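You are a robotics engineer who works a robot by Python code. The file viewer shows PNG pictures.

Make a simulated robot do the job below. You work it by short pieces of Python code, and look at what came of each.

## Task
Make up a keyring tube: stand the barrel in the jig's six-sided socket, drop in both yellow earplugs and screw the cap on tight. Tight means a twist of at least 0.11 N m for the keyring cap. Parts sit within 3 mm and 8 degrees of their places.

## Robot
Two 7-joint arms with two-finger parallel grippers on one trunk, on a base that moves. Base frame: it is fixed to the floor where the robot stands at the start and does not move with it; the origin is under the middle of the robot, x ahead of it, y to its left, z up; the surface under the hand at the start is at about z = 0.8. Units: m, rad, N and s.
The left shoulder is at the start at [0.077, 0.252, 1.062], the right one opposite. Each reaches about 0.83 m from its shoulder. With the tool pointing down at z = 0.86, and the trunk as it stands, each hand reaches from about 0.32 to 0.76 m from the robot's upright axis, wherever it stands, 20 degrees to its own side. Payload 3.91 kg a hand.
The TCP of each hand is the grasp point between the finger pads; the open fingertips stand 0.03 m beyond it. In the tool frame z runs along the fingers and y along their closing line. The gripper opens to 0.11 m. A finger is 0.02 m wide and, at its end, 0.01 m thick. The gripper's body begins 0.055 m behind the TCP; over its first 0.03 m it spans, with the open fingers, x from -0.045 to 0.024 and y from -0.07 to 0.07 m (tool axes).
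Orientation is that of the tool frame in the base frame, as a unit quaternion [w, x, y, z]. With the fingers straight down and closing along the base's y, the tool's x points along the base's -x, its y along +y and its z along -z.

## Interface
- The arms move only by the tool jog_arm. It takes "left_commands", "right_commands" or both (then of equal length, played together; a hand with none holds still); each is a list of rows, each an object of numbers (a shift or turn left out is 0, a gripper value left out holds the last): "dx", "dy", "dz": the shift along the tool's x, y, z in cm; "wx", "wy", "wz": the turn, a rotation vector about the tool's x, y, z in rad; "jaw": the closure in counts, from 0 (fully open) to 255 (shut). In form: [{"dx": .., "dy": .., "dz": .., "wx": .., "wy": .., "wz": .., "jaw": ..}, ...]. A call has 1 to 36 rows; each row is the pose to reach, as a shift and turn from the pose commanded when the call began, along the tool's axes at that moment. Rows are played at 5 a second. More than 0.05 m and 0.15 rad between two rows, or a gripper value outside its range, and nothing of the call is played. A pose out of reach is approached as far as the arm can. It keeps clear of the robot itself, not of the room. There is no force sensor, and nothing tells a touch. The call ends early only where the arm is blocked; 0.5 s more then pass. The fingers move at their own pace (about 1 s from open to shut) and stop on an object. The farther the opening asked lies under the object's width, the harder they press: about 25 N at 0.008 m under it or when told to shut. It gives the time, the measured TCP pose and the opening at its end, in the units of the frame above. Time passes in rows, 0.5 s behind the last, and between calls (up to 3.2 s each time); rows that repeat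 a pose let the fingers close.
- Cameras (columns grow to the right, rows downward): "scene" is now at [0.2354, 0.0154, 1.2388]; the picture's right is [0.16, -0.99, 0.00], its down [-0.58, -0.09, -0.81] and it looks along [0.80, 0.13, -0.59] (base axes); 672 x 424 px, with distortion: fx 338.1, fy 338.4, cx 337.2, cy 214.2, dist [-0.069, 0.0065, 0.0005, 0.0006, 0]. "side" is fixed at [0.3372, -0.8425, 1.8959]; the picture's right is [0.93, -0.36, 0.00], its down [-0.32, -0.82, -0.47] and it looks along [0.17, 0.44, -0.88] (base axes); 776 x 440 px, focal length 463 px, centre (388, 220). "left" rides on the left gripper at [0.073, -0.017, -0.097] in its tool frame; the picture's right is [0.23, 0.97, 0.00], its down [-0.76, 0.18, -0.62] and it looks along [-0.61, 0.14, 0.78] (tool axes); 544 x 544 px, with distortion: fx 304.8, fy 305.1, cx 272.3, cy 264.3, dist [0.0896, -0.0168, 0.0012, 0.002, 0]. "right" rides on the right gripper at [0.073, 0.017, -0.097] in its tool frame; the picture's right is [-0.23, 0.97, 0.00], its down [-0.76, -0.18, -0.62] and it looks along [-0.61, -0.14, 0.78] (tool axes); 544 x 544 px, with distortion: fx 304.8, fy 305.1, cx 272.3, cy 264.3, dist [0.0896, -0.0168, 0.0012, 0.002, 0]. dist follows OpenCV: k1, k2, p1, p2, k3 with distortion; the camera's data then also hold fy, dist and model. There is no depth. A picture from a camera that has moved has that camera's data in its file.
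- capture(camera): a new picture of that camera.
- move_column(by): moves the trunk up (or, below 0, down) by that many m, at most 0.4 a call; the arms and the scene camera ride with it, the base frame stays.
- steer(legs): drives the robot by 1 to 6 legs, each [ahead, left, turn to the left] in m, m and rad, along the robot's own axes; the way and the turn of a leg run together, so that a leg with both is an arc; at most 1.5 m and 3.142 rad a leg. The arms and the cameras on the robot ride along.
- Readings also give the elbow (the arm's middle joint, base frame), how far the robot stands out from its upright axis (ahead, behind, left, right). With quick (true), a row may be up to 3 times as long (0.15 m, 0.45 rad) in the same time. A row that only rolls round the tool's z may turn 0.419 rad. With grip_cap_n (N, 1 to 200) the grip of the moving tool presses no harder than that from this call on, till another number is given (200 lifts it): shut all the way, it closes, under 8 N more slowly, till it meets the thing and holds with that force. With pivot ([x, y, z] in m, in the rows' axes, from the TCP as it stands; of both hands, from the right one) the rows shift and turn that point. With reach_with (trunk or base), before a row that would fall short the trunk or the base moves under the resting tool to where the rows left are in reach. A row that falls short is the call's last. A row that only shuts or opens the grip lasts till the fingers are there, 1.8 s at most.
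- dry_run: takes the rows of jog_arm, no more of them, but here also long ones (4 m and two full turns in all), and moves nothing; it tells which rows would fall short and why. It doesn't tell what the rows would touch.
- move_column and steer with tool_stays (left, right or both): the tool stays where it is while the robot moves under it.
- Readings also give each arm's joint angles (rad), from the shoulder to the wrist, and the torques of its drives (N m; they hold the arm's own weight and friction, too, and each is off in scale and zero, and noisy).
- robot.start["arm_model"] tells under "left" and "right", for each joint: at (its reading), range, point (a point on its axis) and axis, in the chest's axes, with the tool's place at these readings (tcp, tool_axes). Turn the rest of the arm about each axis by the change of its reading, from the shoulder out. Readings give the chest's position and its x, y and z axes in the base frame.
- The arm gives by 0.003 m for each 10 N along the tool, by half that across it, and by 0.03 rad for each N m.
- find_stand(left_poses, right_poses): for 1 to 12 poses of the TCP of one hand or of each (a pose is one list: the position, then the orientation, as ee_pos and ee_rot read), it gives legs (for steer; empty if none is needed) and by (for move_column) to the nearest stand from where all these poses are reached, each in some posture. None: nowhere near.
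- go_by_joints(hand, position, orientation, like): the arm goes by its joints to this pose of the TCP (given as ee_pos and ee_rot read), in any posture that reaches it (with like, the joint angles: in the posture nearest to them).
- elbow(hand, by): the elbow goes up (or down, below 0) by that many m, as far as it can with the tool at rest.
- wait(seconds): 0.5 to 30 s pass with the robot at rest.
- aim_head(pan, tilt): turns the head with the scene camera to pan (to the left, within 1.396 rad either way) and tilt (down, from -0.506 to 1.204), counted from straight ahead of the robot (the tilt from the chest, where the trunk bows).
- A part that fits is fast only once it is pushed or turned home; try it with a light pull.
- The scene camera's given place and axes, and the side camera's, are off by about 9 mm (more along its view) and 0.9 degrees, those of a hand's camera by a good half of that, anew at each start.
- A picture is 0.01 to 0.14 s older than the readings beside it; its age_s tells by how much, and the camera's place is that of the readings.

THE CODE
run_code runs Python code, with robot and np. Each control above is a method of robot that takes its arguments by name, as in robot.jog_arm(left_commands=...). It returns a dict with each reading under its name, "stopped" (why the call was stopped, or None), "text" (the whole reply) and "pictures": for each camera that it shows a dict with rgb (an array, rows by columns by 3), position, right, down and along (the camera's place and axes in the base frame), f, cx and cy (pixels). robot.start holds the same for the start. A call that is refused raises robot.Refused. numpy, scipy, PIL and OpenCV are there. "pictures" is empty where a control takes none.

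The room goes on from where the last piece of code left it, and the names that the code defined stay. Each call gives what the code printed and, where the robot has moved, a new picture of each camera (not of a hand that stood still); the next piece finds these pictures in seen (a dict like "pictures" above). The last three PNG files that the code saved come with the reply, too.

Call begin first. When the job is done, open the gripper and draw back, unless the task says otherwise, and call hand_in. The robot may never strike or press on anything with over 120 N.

Request:
begin()

```text
The code runs in /workdir/runs/start0.
clock: 0.0
left_ee_pos: [0.4705, 0.2451, 1.0112]
left_ee_rot: [0.001, 0.0, 1.0, 0.0]
left_opening: 0.1102
left_joint angles: [2.096, 0.829, -1.084, 1.918, -1.431, 2.011, -2.028]
left_joint torques: [9.52, -0.62, 5.46, -0.89, -0.03, 0.18, 0.3]
left_elbow: [0.3214, 0.4809, 1.0678]
right_ee_pos: [0.2778, -0.4392, 1.0128]
right_ee_rot: [0.0, 0.0, 1.0, 0.0]
right_opening: 0.11
right_joint angles: [1.555, 1.93, -0.585, 2.332, -1.124, 1.74, -2.606]
right_joint torques: [3.17, 7.79, 5.53, -3.59, 0.0, 0.05, -0.02]
right_elbow: [0.0045, -0.569, 1.1416]
trunk travel left (down, up): [-0.325, 0.189]
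robot x, y, heading: [-0.0026, 0.0006, -0.002]
stands out: [0.52, 0.311, 0.556, 0.646]
chest position: [0.0604, 0.0005, 1.0727]
chest axes: [[0.8457, 0.0, -0.5337], [0.0, 1.0, 0.0], [0.5337, 0.0, 0.8457]]
head pan, tilt: [0.157, 0.627]
at 0 s; pictures: scene, right, left, side
```

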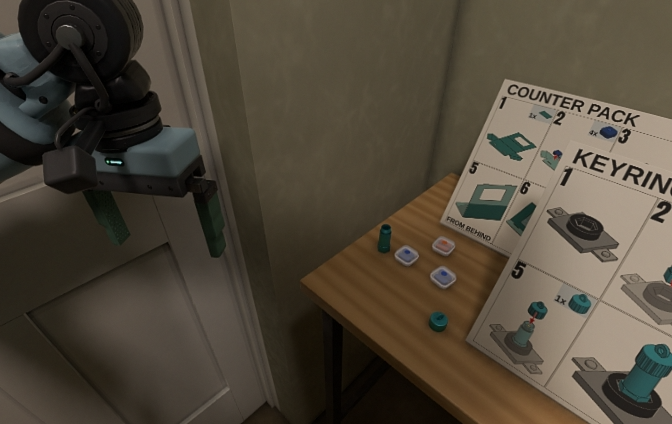

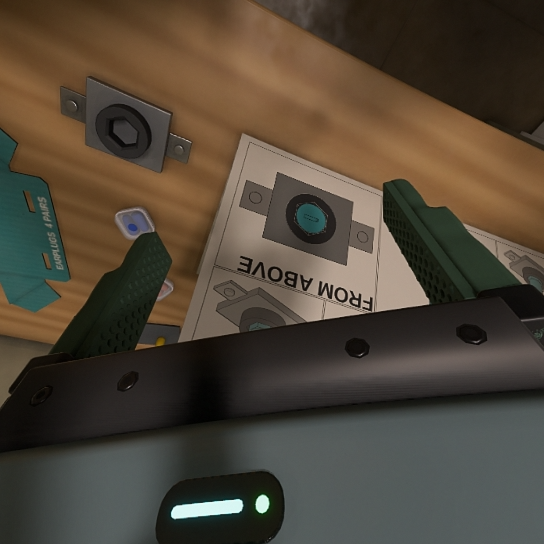

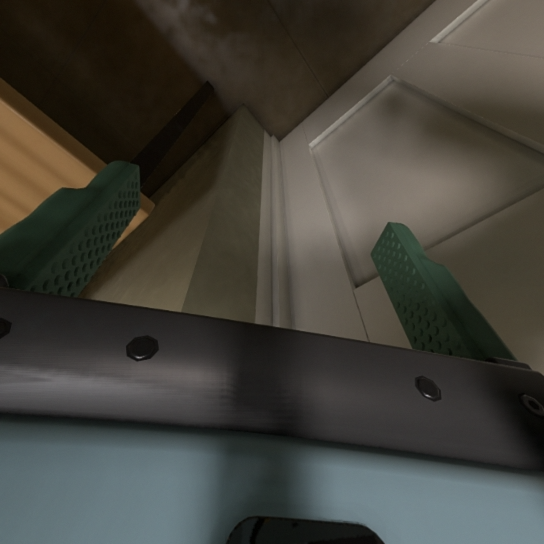

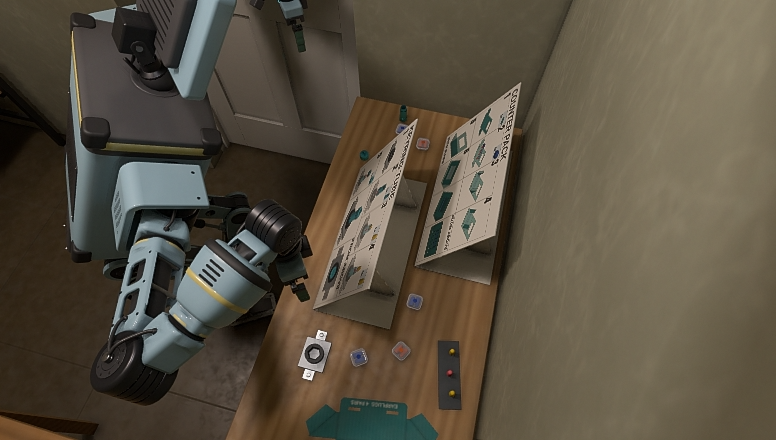

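```python
from PIL import Image
import cv2, json
print(robot.start.keys())
print(json.dumps(robot.start['arm_model'], default=lambda o: np.array(o).tolist())[:3000])
for k,v in robot.start['pictures'].items():
    print(k,{a:(b if a!='rgb' else b.shape) for a,b in v.items()})
def save(p,name,scale=1,box=None):
    im=Image.fromarray(p['rgb'] if isinstance(p,dict) else p)
    if box: im=im.crop(box)
    if scale!=1: im=im.resize((int(im.width*scale),int(im.height*scale)),Image.LANCZOS)
    im.save(name)
r=robot.aim_head(pan=-0.6,tilt=0.6)
print(r['text'])
p=robot.capture(camera='scene')['pictures']['scene']
save(p,'a.png',2)
r=robot.aim_head(pan=-1.2,tilt=0.75)
p=robot.capture(camera='scene')['pictures']['scene']
save(p,'b.png',2)
save(robot.start['pictures']['side'],'c.png',2)
```

```text
dict_keys(['stopped', 'text', 'clock', 'left_ee_pos', 'left_ee_rot', 'left_opening', 'left_joint angles', 'left_joint torques', 'left_elbow', 'right_ee_pos', 'right_ee_rot', 'right_opening', 'right_joint angles', 'right_joint torques', 'right_elbow', 'trunk travel left (down, up)', 'robot x, y, heading', 'stands out', 'chest position', 'chest axes', 'head pan, tilt', 'pictures', 'arm_model'])
{"left": {"at": [2.09544, 0.82938, -1.08367, 1.91812, -1.43047, 2.00992, -2.02737], "range": [[-1.15192, 2.96706], [-0.40143, 2.56563], [-2.56563, 2.56563], [0.03491, 2.51327], [-2.86234, 2.86234], [-2.00713, 2.00713], [-3.00197, 3.00197]], "point": [[0.02, 0.182, 0.0], [0.02, 0.252, 0.0], [0.0784, 0.3256, 0.0338], [0.2244, 0.4795, 0.1345], [0.2552, 0.4144, 0.2078], [0.2783, 0.2447, 0.3275], [0.3077, 0.2447, 0.281]], "axis": [[0.0, -1.0, 0.0], [-0.5009, 0.0, 0.8655], [-0.5845, -0.7375, -0.3383], [0.7414, -0.3161, -0.5919], [-0.1109, 0.8122, -0.5727], [0.759, 0.4413, 0.4788], [-0.5335, 0.0001, 0.8458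]], "slides": [false, false, false, false, false, false, false], "tcp": [0.3797, 0.2447, 0.1668], "tool_axes": [[-0.8458, -0.0003, -0.5335], [-0.0002, 1.0, -0.0002], [0.5335, -0.0001, -0.8458]]}, "right": {"at": [1.55509, 1.93068, -0.58486, 2.33106, -1.12434, 1.74009, -2.6049], "range": [[-1.15192, 2.96706], [-0.40143, 2.56563], [-2.56563, 2.56563], [0.03491, 2.51327], [-2.86234, 2.86234], [-2.00713, 2.00713], [-3.00197, 3.00197]], "point": [[0.02, -0.182, 0.0], [0.02, -0.252, 0.0], [-0.0152, -0.3454, 0.0006], [-0.0813, -0.5693, 0.0266], [-0.0164, -0.5441, 0.1022], [0.1145, -0.4388, 0.2264], [0.1438, -0.4389, 0.1799]], "axis": [[0.0, -1.0, 0.0], [-0.0158, 0.0, -0.9999], [-0.3521, -0.9359, 0.0055], [-0.7716, 0.2936, 0.5643], [0.6266, 0.5041, 0.5944], [-0.4323, 0.8594, -0.2731], [0.5336, -0.0004, -0.8457]], "slides": [false, false, false, false, false, false, false], "tcp": [0.2159, -0.4389, 0.0657], "tool_axes": [[-0.8457, -0.0001, -0.5336], [0.0001, 1.0, -0.0004], [0.5336, -0.0004, -0.8457]]}}
scene {'position': array([0.2354, 0.0154, 1.2388]), 'right': array([ 0.1572, -0.9876,  0.    ]), 'down': array([-0.5789, -0.0921, -0.8102]), 'along': array([ 0.8001,  0.1273, -0.5862]), 'f': 338.1, 'cx': 337.2, 'cy': 214.2, 'fy': 338.4, 'dist': array([-0.069 ,  0.0065,  0.0005,  0.0006,  0.    ]), 'model': 'radial', 'age_s': 0.12, 'rgb': (424, 672, 3)}
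right {'position': array([ 0.2046, -0.4211,  1.1122]), 'right': array([ 2.282e-01,  9.736e-01, -1.000e-04]), 'down': array([ 0.7608, -0.1783,  0.624 ]), 'along': array([ 0.6076, -0.1424, -0.7813]), 'f': 304.8, 'cx': 272.3, 'cy': 264.3, 'fy': 305.1, 'dist': array([ 0.0896, -0.0168,  0.0012,  0.002 ,  0.    ]), 'model': 'radial', 'age_s': 0.114, 'rgb': (544, 544, 3)}
left {'position': array([0.3964, 0.2278, 1.1081]), 'right': array([-0.2265,  0.974 ,  0.0012]), 'down': array([0.7611, 0.1763, 0.6242]), 'along': array([ 0.6078,  0.1423, -0.7812]), 'f': 304.8, 'cx': 272.3, 'cy': 264.3, 'fy': 305.1, 'dist': array([ 0.0896, -0.0168,  0.0012,  0.002 ,  0.    ]), 'model': 'radial', 'age_s': 0.114, 'rgb': (544, 544, 3)}
side {'position': array([ 0.3372, -0.8425,  1.8959]), 'right': array([ 0.9322, -0.3619,  0.    ]), 'down': array([-0.3196, -0.8231, -0.4695]), 'along': array([ 0.1699,  0.4377, -0.8829]), 'f': 462.7, 'cx': 388.0, 'cy': 220.0, 'age_s': 0.122, 'rgb': (440, 776, 3)}
clock: 1.5
left_ee_pos: [0.4705, 0.2451, 1.0112]
left_ee_rot: [0.001, 0.0, 1.0, 0.0]
left_opening: 0.1102
left_joint angles: [2.096, 0.829, -1.084, 1.918, -1.431, 2.011, -2.028]
left_joint torques: [9.46, -0.57, 5.55, -0.91, -0.01, 0.17, 0.29]
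left_elbow: [0.3214, 0.4809, 1.0678]
right_ee_pos: [0.2778, -0.4392, 1.0128]
right_ee_rot: [0.0, 0.0, 1.0, 0.0]
right_opening: 0.11
right_joint angles: [1.555, 1.93, -0.585, 2.332, -1.124, 1.74, -2.606]
right_joint torques: [3.23, 7.75, 5.48, -3.49, 0.01, 0.04, -0.02]
right_elbow: [0.0045, -0.569, 1.1416]
trunk travel left (down, up): [-0.325, 0.189]
robot x, y, heading: [-0.0026, 0.0006, -0.002]
stands out: [0.52, 0.311, 0.556, 0.646]
chest position: [0.0604, 0.0005, 1.0727]
chest axes: [[0.8457, 0.0, -0.5336], [0.0, 1.0, 0.0], [0.5336, 0.0, 0.8457]]
head pan, tilt: [-0.602, 0.599]
at 3 s; pictures: scene, side, a.png, b.png, c.png
```

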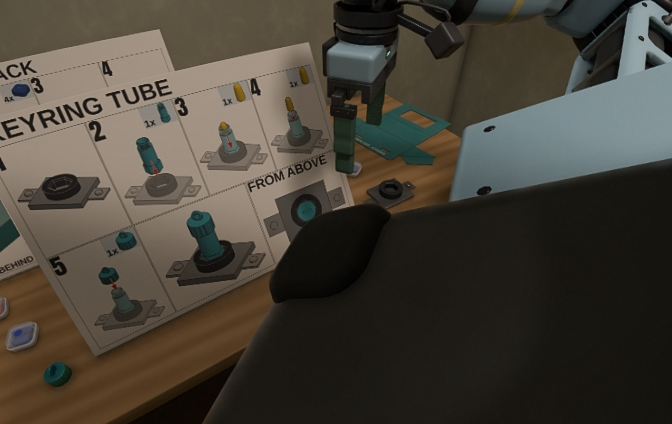

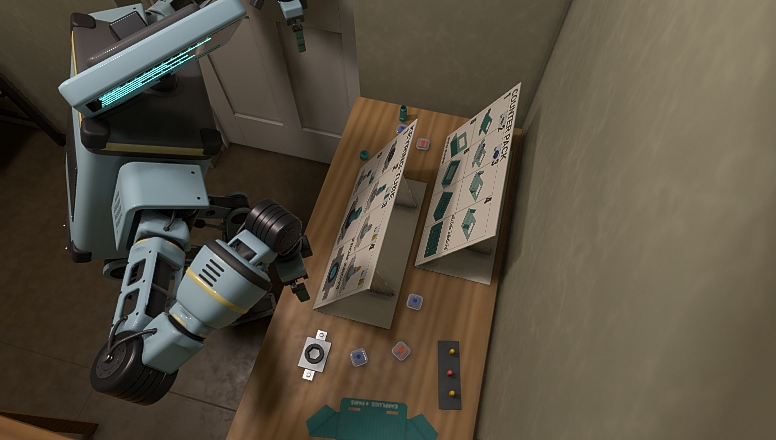

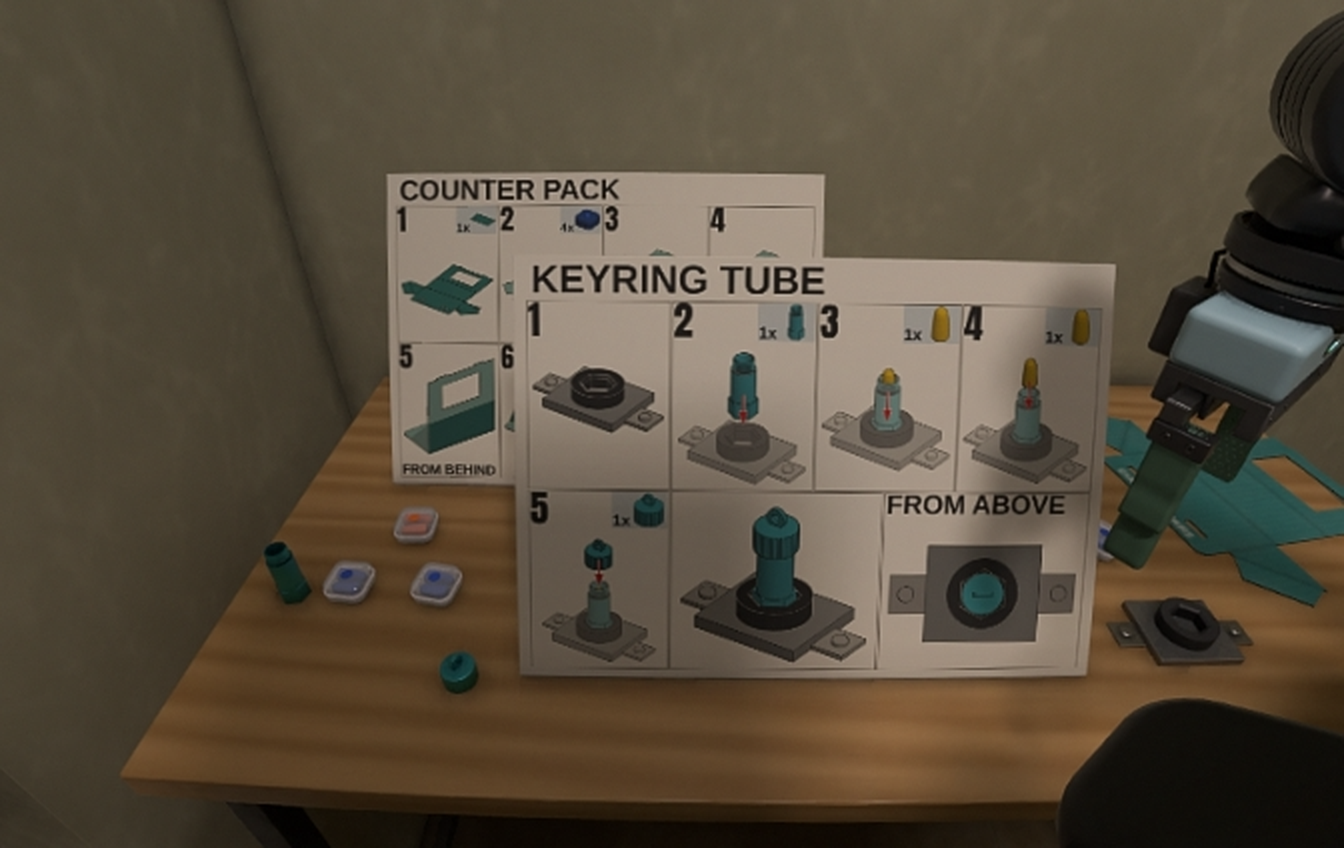

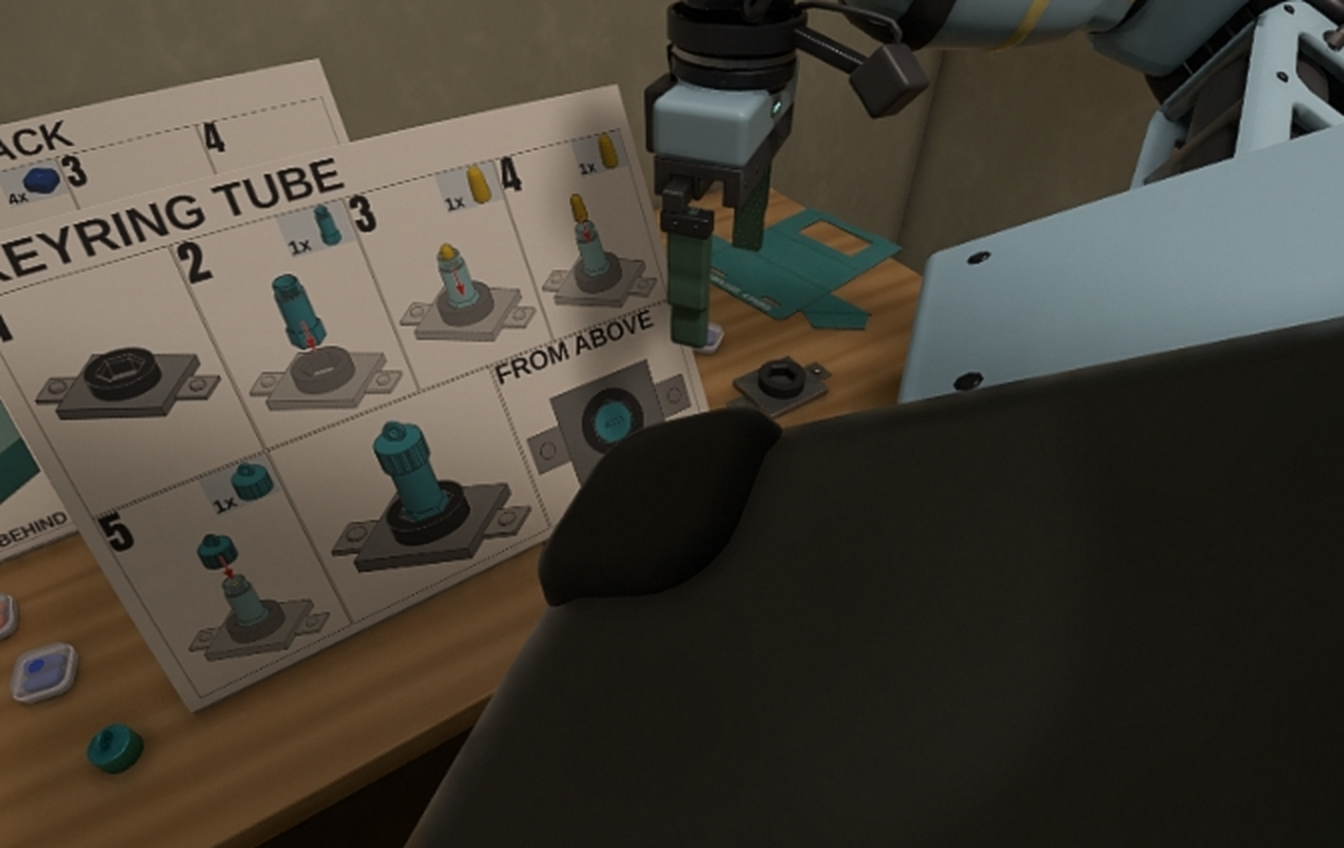

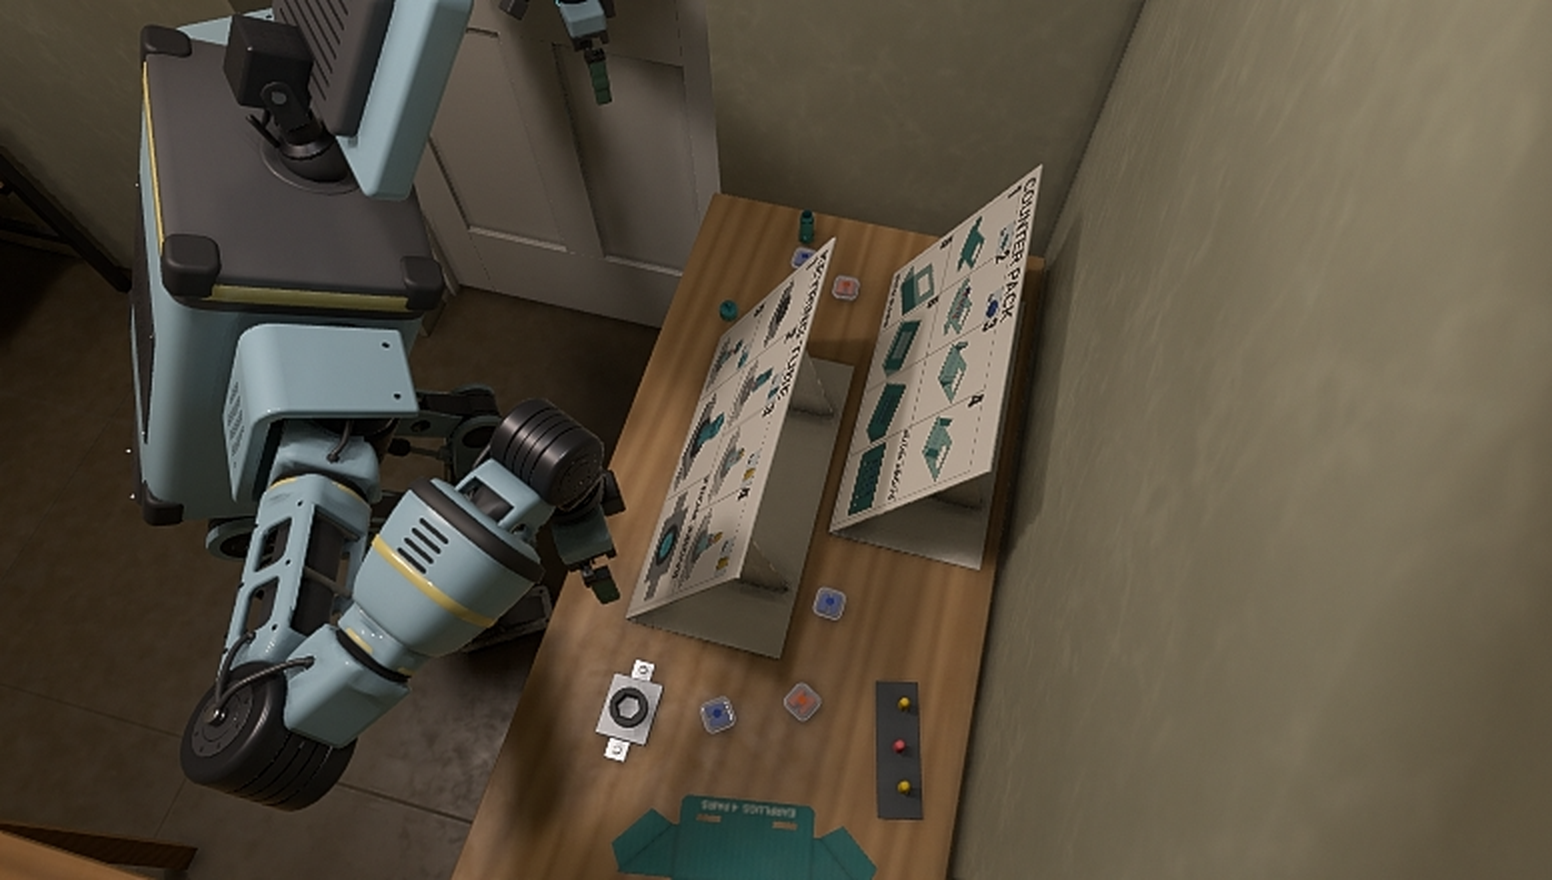

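```python
from scipy.spatial.transform import Rotation as Rot
np.set_printoptions(precision=4,suppress=True,linewidth=160)
def ray(p,u,v):
    K=np.array([[p['f'],0,p['cx']],[0,p.get('fy',p['f']),p['cy']],[0,0,1]])
    d=p.get('dist',None)
    if d is None: d=np.zeros(5)
    x,y=cv2.undistortPointsIter(np.array([[[u,v]]],float),K,np.array(d,float),None,None,(3,100,1e-9))[0,0]
    w=x*p['right']+y*p['down']+p['along']
    return np.array(p['position']),w/np.linalg.norm(w)
def onz(p,u,v,z):
    o,w=ray(p,u,v); return o+w*(z-o[2])/w[2]
def proj(p,X):
    X=np.atleast_2d(np.array(X,float))-p['position']
    c=np.stack([X@p['right'],X@p['down'],X@p['along']],1)
    K=np.array([[p['f'],0,p['cx']],[0,p.get('fy',p['f']),p['cy']],[0,0,1]])
    d=p.get('dist',None)
    if d is None: d=np.zeros(5)
    return cv2.projectPoints(c,np.zeros(3),np.zeros(3),K,np.array(d,float))[0][:,0]
def tri(obs):
    A=np.zeros((3,3));b=np.zeros(3);rs=[]
    for p,u,v in obs:
        o,w=ray(p,u,v);M=np.eye(3)-np.outer(w,w);A+=M;b+=M@o;rs.append((o,M))
    X=np.linalg.solve(A,b)
    return X,[np.linalg.norm(M@(X-o)) for o,M in rs]
S=robot.start['pictures']['side']; C0=robot.start['pictures']['scene']; R0=robot.start['pictures']['right']
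print('barrel foot',tri([(S,403,118),(C0,384,249)]))
print('cap',tri([(S,364,155),(C0,438,322)]))
print('corner',tri([(S,357,97),(C0,301,281)]))
print('jig',tri([(S,314,353),(R0,122,130)]))
print('board corner',tri([(S,313.5,309),(R0,243,133)]))
print('board corner TL',tri([(S,520.5,83),(C0,505,79)]))
for n,(u,v) in dict(barrel=(403,118),cap=(364,155),cornerNL=(357,97),cornerFL=(522,129),edgeN=(226,440),edgeF=(474,440),jig=(314,353),y1=(452,352),r=(450,373),y2=(452,394),boardNR=(313.5,309),boardFR=(390,329),board2=(415,266)).items():
    print(n,onz(S,u,v,0.8))
print(seen['scene']['position'])
```

```text
barrel foot (array([0.7142, 0.002 , 0.8155]), [np.float64(0.0024382719856749957), np.float64(0.0024382719856749016)])
cap (array([ 0.5596, -0.0852,  0.8183]), [np.float64(0.0033275201446485857), np.float64(0.003327520144648846)])
corner (array([0.6151, 0.1363, 0.8104]), [np.float64(0.003516979051264597), np.float64(0.003516979051264495)])
jig (array([ 0.2576, -0.5695,  0.8176]), [np.float64(0.004529174826889133), np.float64(0.00452917482688919)])
board corner (array([ 0.2865, -0.4659,  0.8031]), [np.float64(0.004647647020234255), np.float64(0.004647647020234294)])
board corner TL (array([ 0.9278, -0.199 ,  1.0771]), [np.float64(0.0064739174297140205), np.float64(0.006473917429713956)])
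barrel [0.7176 0.0116 0.8   ]
cap [ 0.5605 -0.075   0.8   ]
cornerNL [0.6153 0.1416 0.8   ]
cornerFL [ 1.0341 -0.1566  0.8   ]
edgeN [ 0.0316 -0.6711  0.8   ]
edgeF [ 0.5266 -0.8632  0.8   ]
jig [ 0.2607 -0.5637  0.8   ]
y1 [ 0.561  -0.6778  0.8   ]
r [ 0.5369 -0.719   0.8   ]
y2 [ 0.522  -0.7617  0.8   ]
boardNR [ 0.2903 -0.4623  0.8   ]
boardFR [ 0.446  -0.5753  0.8   ]
board2 [ 0.5642 -0.4479  0.8   ]
[ 0.172 -0.086  1.227]
at 3 s; pictures: none, as the robot has not moved
```

```python
ims=[];views=[]
for pan,tilt in [(1.35,0.6),(0.7,0.75),(-1.39,0.2),(-0.3,0.65)]:
    robot.aim_head(pan=pan,tilt=tilt)
    p=robot.capture(camera='scene')['pictures']['scene'];views.append(p);ims.append(p['rgb'])
save(np.vstack([np.hstack(ims[:2]),np.hstack(ims[2:])]),'a.png')
```

```text
at 11 s; pictures: scene, side, a.png
```

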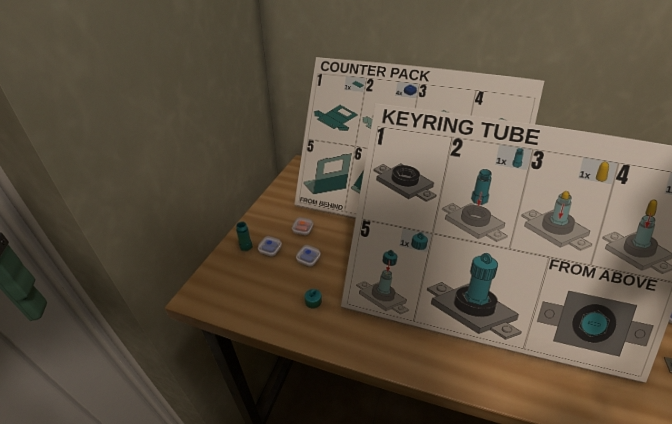

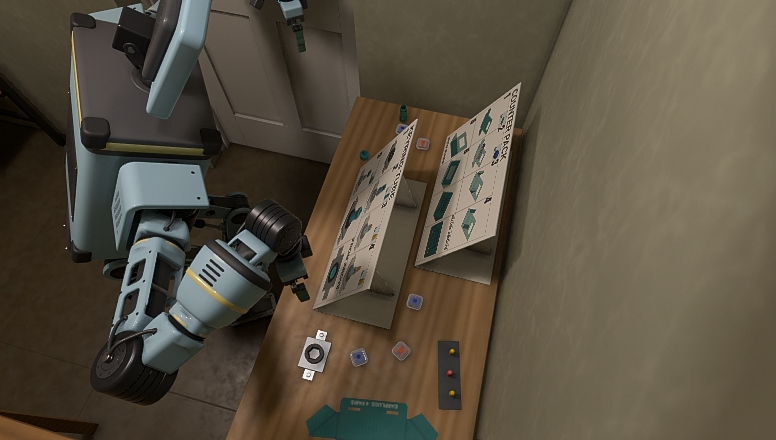

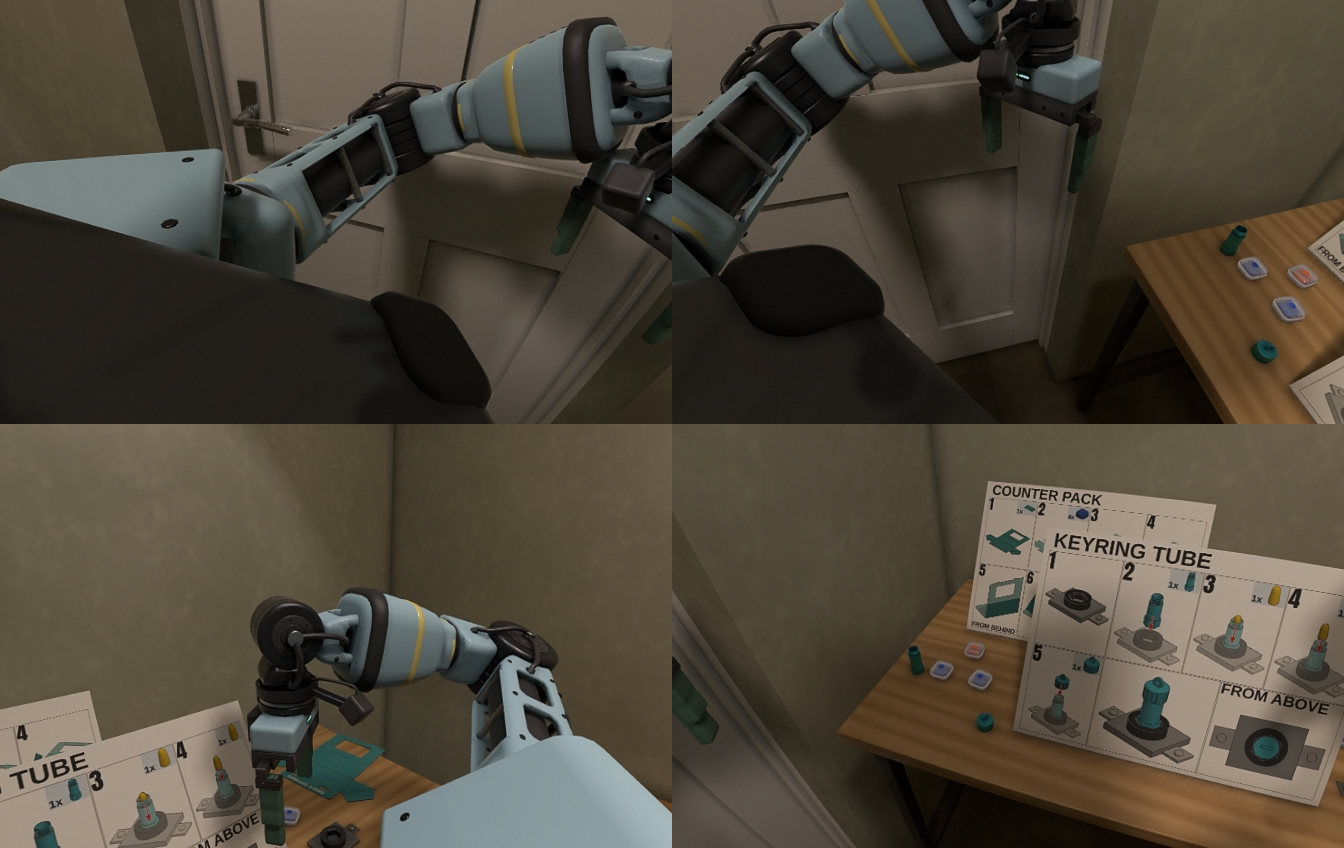

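```python
TH=np.radians(-35.8)
U=np.array([np.cos(TH),np.sin(TH),0]);V=np.array([-np.sin(TH),np.cos(TH),0]);Z=np.array([0,0,1.])
def uv(X): X=np.array(X);return np.array([X@U,X@V,X[2]])
def xy(u,v,z): return u*U+v*V+z*Z
L0=robot.start['pictures']['left']
print('wall corner floor',uv(onz(L0,243,107,0)),uv(onz(views[1],1060-672,379,0)))
print('door bottom',uv(onz(S,330,163,0)),uv(onz(S,230,147,0)))
p=views[3]
print('keyring TL',uv(tri([(p,1049-672,527-424),(S,417,119)])[0]))
print('keyring BL',uv(onz(p,1014-672,731-424,0.81)),'BR',uv(onz(p,1318-672,804-424,0.81)))
print('counter TL',uv([ 0.9278, -0.199 ,  1.0771]),'BL',uv(onz(p,968-672,629-424,0.81)))
print('keyring TR at 1.07',uv(onz(S,369,289,1.07)))
print('furniture', uv(onz(S,97,425,0.75)),uv(onz(S,97,425,0.0)),uv(onz(S,0,412,0.75)))
print('dark legs',uv(onz(S,62,142,0)))
print('table far right corner',uv(onz(views[2],440,790-424,0.81)))
for n,X in dict(barrel=[0.7142,0.002,0.8155],cap=[0.5596,-0.0852,0.8183],jig=[0.2576,-0.5695,0.8176]).items(): print(n,uv(X))
save(S,'a.png',4,(0,300,200,440))
```

```text
wall corner floor [0.4118 0.5293 0.    ] [0.4206 0.5746 0.    ]
door bottom [0.1529 0.7274 0.    ] [-0.3676  0.6935  0.    ]
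keyring TL [0.6551 0.2043 1.0785]
keyring BL [0.5153 0.2085 0.81  ] BR [ 0.5223 -0.2136  0.81  ]
counter TL [0.8689 0.3813 1.0771] BL [0.7389 0.3854 0.81  ]
keyring TR at 1.07 [ 0.6581 -0.2117  1.07  ]
furniture [ 0.1062 -0.5728  0.75  ] [-0.3258 -0.6296  0.    ] [-0.1242 -0.6045  0.75  ]
dark legs [-1.2093  0.5071  0.    ]
table far right corner [ 0.5004 -0.6049  0.81  ]
barrel [0.5781 0.4194 0.8155]
cap [0.5037 0.2582 0.8183]
jig [ 0.5421 -0.3112  0.8176]
at 11 s; pictures: a.png
```

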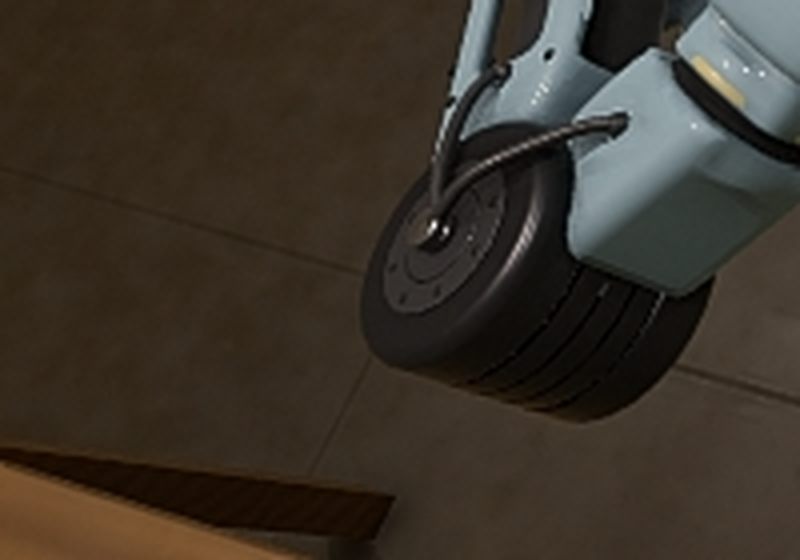

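```python
state=dict(robot.start)
def upd(r):
    for k,v in r.items():
        if k not in('pictures',): state[k]=v
    if r.get('stopped'): print('STOPPED:',r['stopped'])
    return r
def q2R(q): return Rot.from_quat([q[1],q[2],q[3],q[0]]).as_matrix()
def R2q(R):
    x,y,z,w=Rot.from_matrix(R).as_quat(); return [float(w),float(x),float(y),float(z)]
def pose(h): return np.array(state[h+'_ee_pos'],float),q2R(state[h+'_ee_rot'])
def Rz(a): return Rot.from_rotvec([0,0,a]).as_matrix()
RD=np.diag([-1.,1,-1])
def down(yaw,tilt=0):
    # yaw: heading (base frame, rad) that the tool's -x points to; tilt>0: fingers lean ahead
    return Rz(yaw)@Rot.from_rotvec([0,-tilt,0]).as_matrix()@RD
def mkrows(h,P,R=None,jaw=None,step=0.025,astep=0.1,hold=0,n=None):
    p0,R0_=pose(h)
    if R is None: R=R0_
    d=R0_.T@(np.array(P)-p0); w=Rot.from_matrix(R0_.T@R).as_rotvec()
    if n is None: n=max(1,int(np.ceil(max(np.linalg.norm(d)/step,np.linalg.norm(w)/astep))))
    rows=[]
    for i in list(range(1,n+1))+[n]*hold:
        s=i/n
        row=dict(dx=d[0]*s*100,dy=d[1]*s*100,dz=d[2]*s*100,wx=w[0]*s,wy=w[1]*s,wz=w[2]*s)
        row={k:float(v) for k,v in row.items()}
        if jaw is not None: row['jaw']=jaw
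        rows.append(row)
    return rows
def jog(h,rows,**kw): return upd(robot.jog_arm(**{h+'_commands':rows},**kw))
def move(h,P,R=None,jaw=None,step=0.025,astep=0.1,hold=0,n=None,**kw):
    rows=mkrows(h,P,R,jaw,step,astep,hold,n)
    if len(rows)>36: raise Exception('too long %d'%len(rows))
    return jog(h,rows,**kw)
def dry(h,P,R=None):
    r=robot.dry_run(**{h+'_commands':mkrows(h,P,R)}); return r['text']
def show(h=None):
    for k in ([h] if h else ['left','right']):
        p,R=pose(k)
        print(k,'uv',uv(p),'yaw_t %.1f'%np.degrees(np.arctan2(-R[1,0],-R[0,0])-TH),'z-axis',uv(R[:,2]),'open',state[k+'_opening'],'elbow uv',uv(state[k+'_elbow']),'q',state[k+'_joint angles'])
    b=state['robot x, y, heading'];print('base uv',uv([b[0],b[1],0])[:2],'head_t %.1f'%np.degrees(b[2]-TH),'chest',uv(state['chest position']),'t',state['clock'])
def cap(c):
    r=robot.capture(camera=c);upd(r);p=r['pictures'][c]
    if c in('left','right'): p['tp'],p['tR']=pose(c);p['open']=state[c+'_opening']
    return p
r=upd(robot.move_column(by=0.15));print(r['text']);show()
```

```text
clock: 13.7
left_ee_pos: [0.4712, 0.2451, 1.1595]
left_ee_rot: [0.0, -0.001, 1.0, -0.001]
left_opening: 0.1102
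left_joint angles: [1.791, 0.759, -1.094, 1.754, -1.531, 2.007, -2.147]
left_joint torques: [10.15, -0.04, 5.47, -0.21, -0.05, 0.12, 0.34]
left_elbow: [0.2942, 0.4646, 1.2221]
right_ee_pos: [0.2785, -0.4381, 1.1628]
right_ee_rot: [-0.001, -0.001, 1.0, 0.001]
right_opening: 0.11
right_joint angles: [1.133, 1.752, -0.464, 2.236, -1.223, 1.801, -2.55]
right_joint torques: [6.07, 9.62, 5.87, -3.07, 0.08, 0.01, -0.04]
right_elbow: [0.0145, -0.5813, 1.2731]
trunk travel left (down, up): [-0.475, 0.039]
robot x, y, heading: [-0.0025, 0.0006, -0.002]
stands out: [0.522, 0.28, 0.54, 0.654]
chest position: [0.015, -0.0003, 1.2262]
chest axes: [[0.9607, 0.0, -0.2777], [0.0, 1.0, -0.0001], [0.2777, 0.0001, 0.9607]]
head pan, tilt: [-0.3, 0.651]
left uv [0.2388 0.4744 1.1595] yaw_t 35.9 z-axis [ 0.0012 -0.0016 -1.    ] open 0.1102 elbow uv [-0.0332  0.5489  1.2221] q [1.791, 0.759, -1.094, 1.754, -1.531, 2.007, -2.147]
right uv [ 0.4822 -0.1924  1.1628] yaw_t 35.9 z-axis [-0.0028  0.0004 -1.    ] open 0.11 elbow uv [ 0.3518 -0.463   1.2731] q [1.133, 1.752, -0.464, 2.236, -1.223, 1.801, -2.55]
base uv [-0.0024 -0.001 ] head_t 35.7 chest [0.0123 0.0085 1.2262] t 13.7
at 14 s; pictures: scene, right, left, side
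```

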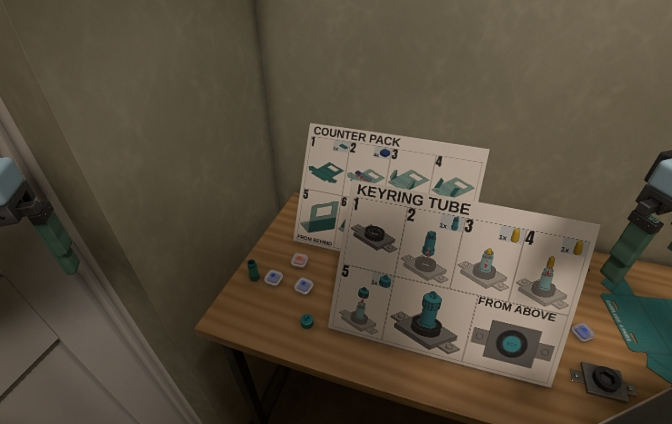

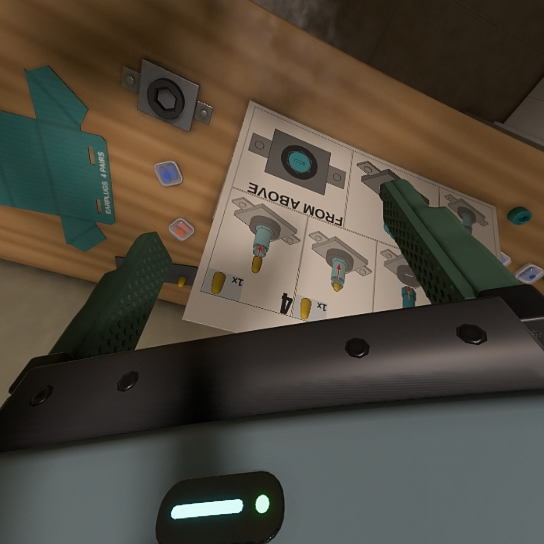

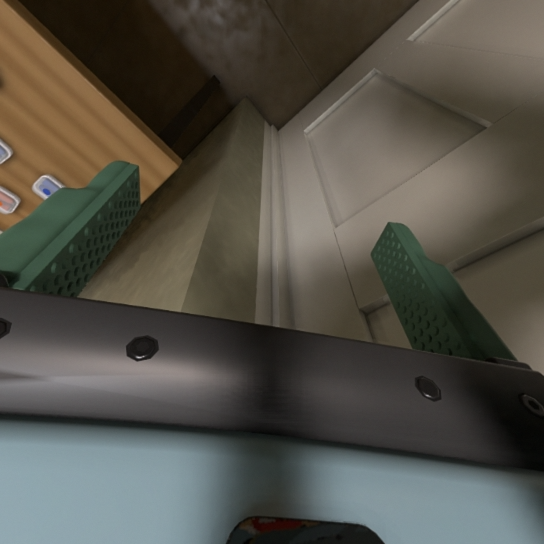

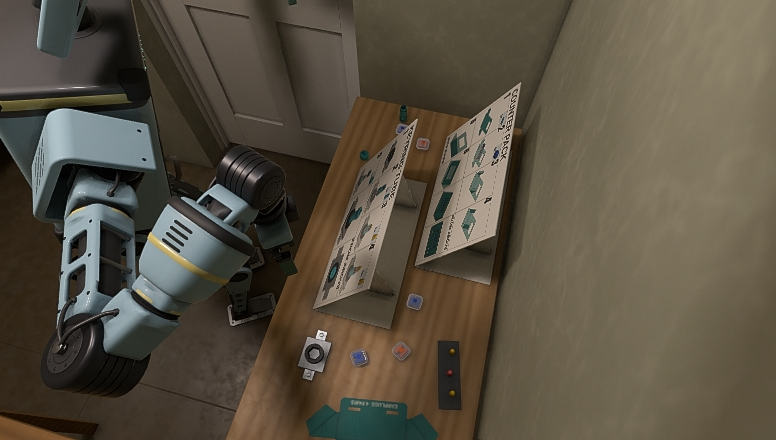

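```python
print(dry('right',xy(0.42,-0.26,1.17),down(TH-np.radians(100),0.35)))
move('right',xy(0.42,-0.26,1.17),down(TH-np.radians(100),0.35));show('right')
p=cap('right');save(p,'a.png',2)
```

```text
every row is in reach
right uv [ 0.4197 -0.2607  1.1695] yaw_t -100.2 z-axis [-0.0569 -0.3345 -0.9407] open 0.11 elbow uv [ 0.26   -0.4453  1.4115] q [0.834, 2.279, -0.401, 2.41, -1.094, 1.634, -0.333]
base uv [-0.0025 -0.001 ] head_t 35.7 chest [0.0117 0.0091 1.2263] t 18.9
at 19 s; pictures: scene, right, side, a.png
```

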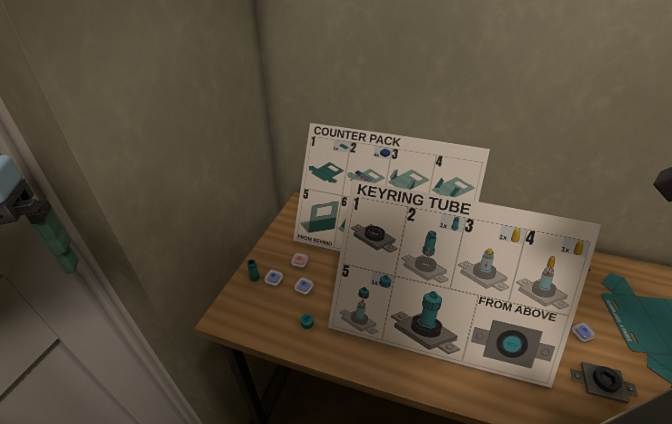

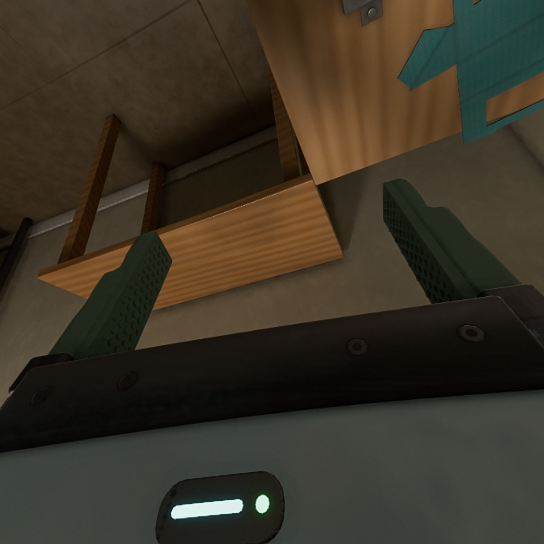

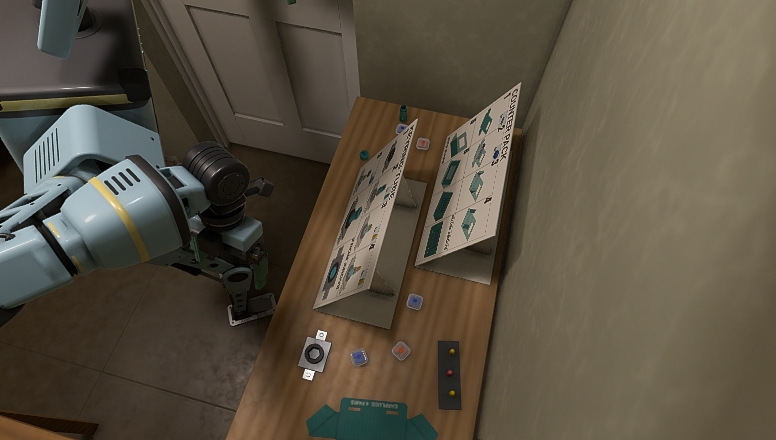

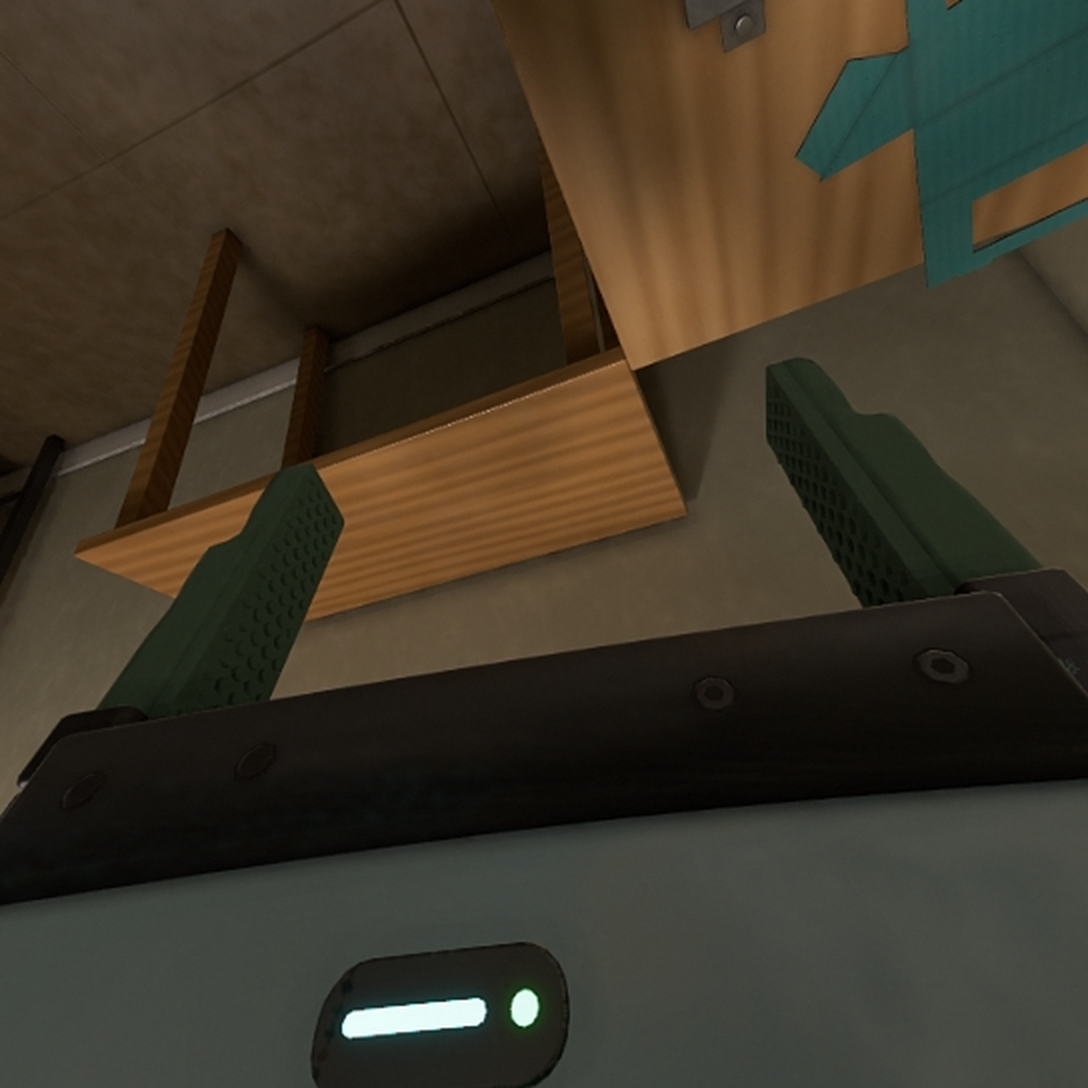

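```python
print('leg foot',uv(onz(p,114,115,0)),'rear',uv(onz(p,157,164,0)),'wall',uv(onz(p,230,146,0)))
for z in(0.7,0.75,0.8): print(z,uv(onz(p,38,277,z)),uv(onz(p,312,180,z)),uv(onz(p,343,257,z)))
print('table corner',uv(onz(p,318,185,0.81)))
def build_fk(h):
    m=robot.start['arm_model'][h]
    at=np.array(m['at']);pts=np.array(m['point']);ax=np.array(m['axis']);tcp=np.array(m['tcp']);TA=np.array(m['tool_axes']).T
    def fk(q):
        R=np.eye(3);t=np.zeros(3);js=[]
        for i in range(7):
            js.append(R@pts[i]+t)
            Ri=Rot.from_rotvec(ax[i]/np.linalg.norm(ax[i])*(q[i]-at[i])).as_matrix()
            t=t+R@(pts[i]-Ri@pts[i]);R=R@Ri
        return R@tcp+t,R@TA,np.array(js)
    return fk
FK={h:build_fk(h) for h in('left','right')}
def chest(): return np.array(state['chest position']),np.array(state['chest axes']).T
cp,cR=chest();P,R,js=FK['right'](state['right_joint angles']);print(cp+cR@P,pose('right')[0]);print(cR@R-pose('right')[1])
move('right',[0.33,-0.33,1.17],down(0));show('right')
```

```text
leg foot [-0.3432 -0.6559  0.    ] rear [-0.3548 -0.9149  0.    ] wall [ 0.0073 -0.9756  0.    ]
0.7 [-0.4945 -0.6806  0.7   ] [ 0.385  -0.6792  0.7   ] [ 0.3842 -1.0483  0.7   ]
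0.75 [-0.4065 -0.6326  0.75  ] [ 0.3913 -0.6314  0.75  ] [ 0.3906 -0.9662  0.75  ]
0.8 [-0.3185 -0.5847  0.8   ] [ 0.3976 -0.5835  0.8   ] [ 0.3969 -0.8841  0.8   ]
table corner [ 0.4057 -0.5912  0.81  ]
[ 0.1877 -0.4564  1.1698] [ 0.1879 -0.4569  1.1695]
[[ 0.0007 -0.0009 -0.0007]
 [-0.0008 -0.0009  0.0009]
 [ 0.0001 -0.0007 -0.    ]]
right uv [ 0.4603 -0.074   1.1711] yaw_t 35.8 z-axis [-0.0053 -0.0063 -1.    ] open 0.11 elbow uv [ 0.3958 -0.3749  1.3791] q [0.028, 2.07, 0.534, 2.225, -1.042, 1.464, -2.321]
base uv [-0.0025 -0.001 ] head_t 35.7 chest [0.0119 0.0095 1.2261] t 24.1
at 24 s; pictures: scene, right, side
```

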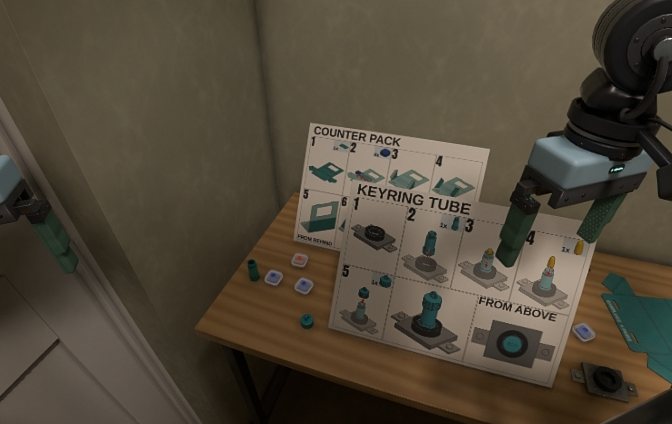

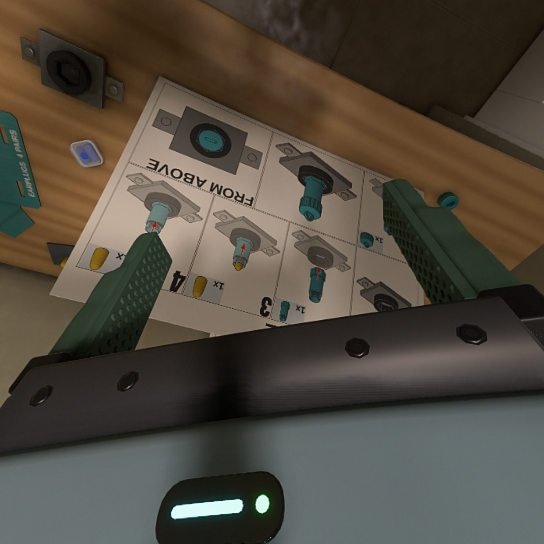

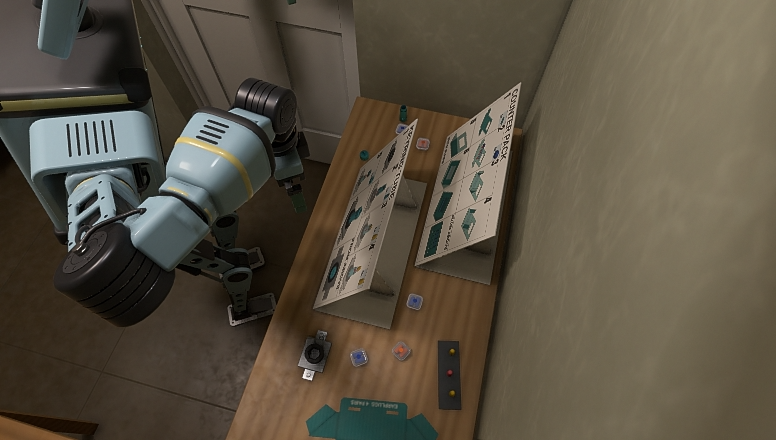

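```python
def goto(u,v,hd,**kw):
    b=state['robot x, y, heading'];T=xy(u,v,0);a=TH+np.radians(hd)
    d=Rz(b[2]).T@(T-np.array([b[0],b[1],0]));dth=(a-b[2]+np.pi)%(2*np.pi)-np.pi
    # arc: body-frame twist that ends at d
    if abs(dth)>1e-4:
        A=np.array([[np.sin(dth),-(1-np.cos(dth))],[1-np.cos(dth),np.sin(dth)]])/dth
        dd=np.linalg.solve(A,d[:2])
    else: dd=d[:2]
    return upd(robot.steer(legs=[[float(dd[0]),float(dd[1]),float(dth)]],**kw))
r=upd(robot.steer(legs=[[0,0,float(TH+0.002)]]));show()
r=goto(0.0,-0.1,0);show()
upd(robot.aim_head(pan=0.3,tilt=0.75));
```

```text
left uv [0.4694 0.2457 1.1616] yaw_t 0.3 z-axis [-0.0006  0.0019 -1.    ] open 0.1102 elbow uv [0.2942 0.4625 1.219 ] q [1.798, 0.757, -1.093, 1.756, -1.529, 2.011, -2.143]
right uv [ 0.3321 -0.3288  1.1704] yaw_t 0.1 z-axis [-0.0063  0.0001 -1.    ] open 0.11 elbow uv [ 0.1087 -0.5362  1.3781] q [0.03, 2.066, 0.532, 2.227, -1.044, 1.464, -2.318]
base uv [-0.0038  0.0011] head_t 0.4 chest [ 0.0148 -0.      1.2254] t 26.1
left uv [0.4747 0.141  1.161 ] yaw_t -0.2 z-axis [-0.0013 -0.0025 -1.    ] open 0.1102 elbow uv [0.3004 0.3588 1.2199] q [1.798, 0.759, -1.093, 1.756, -1.529, 2.011, -2.143]
right uv [ 0.3297 -0.4339  1.1705] yaw_t -0.3 z-axis [-0.0076 -0.0024 -1.    ] open 0.11 elbow uv [ 0.1034 -0.6427  1.3782] q [0.03, 2.068, 0.532, 2.227, -1.044, 1.464, -2.318]
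base uv [ 0.0013 -0.1006] head_t -0.2 chest [ 0.0187 -0.101   1.2259] t 27.8
at 29 s; pictures: scene, right, left, side
```

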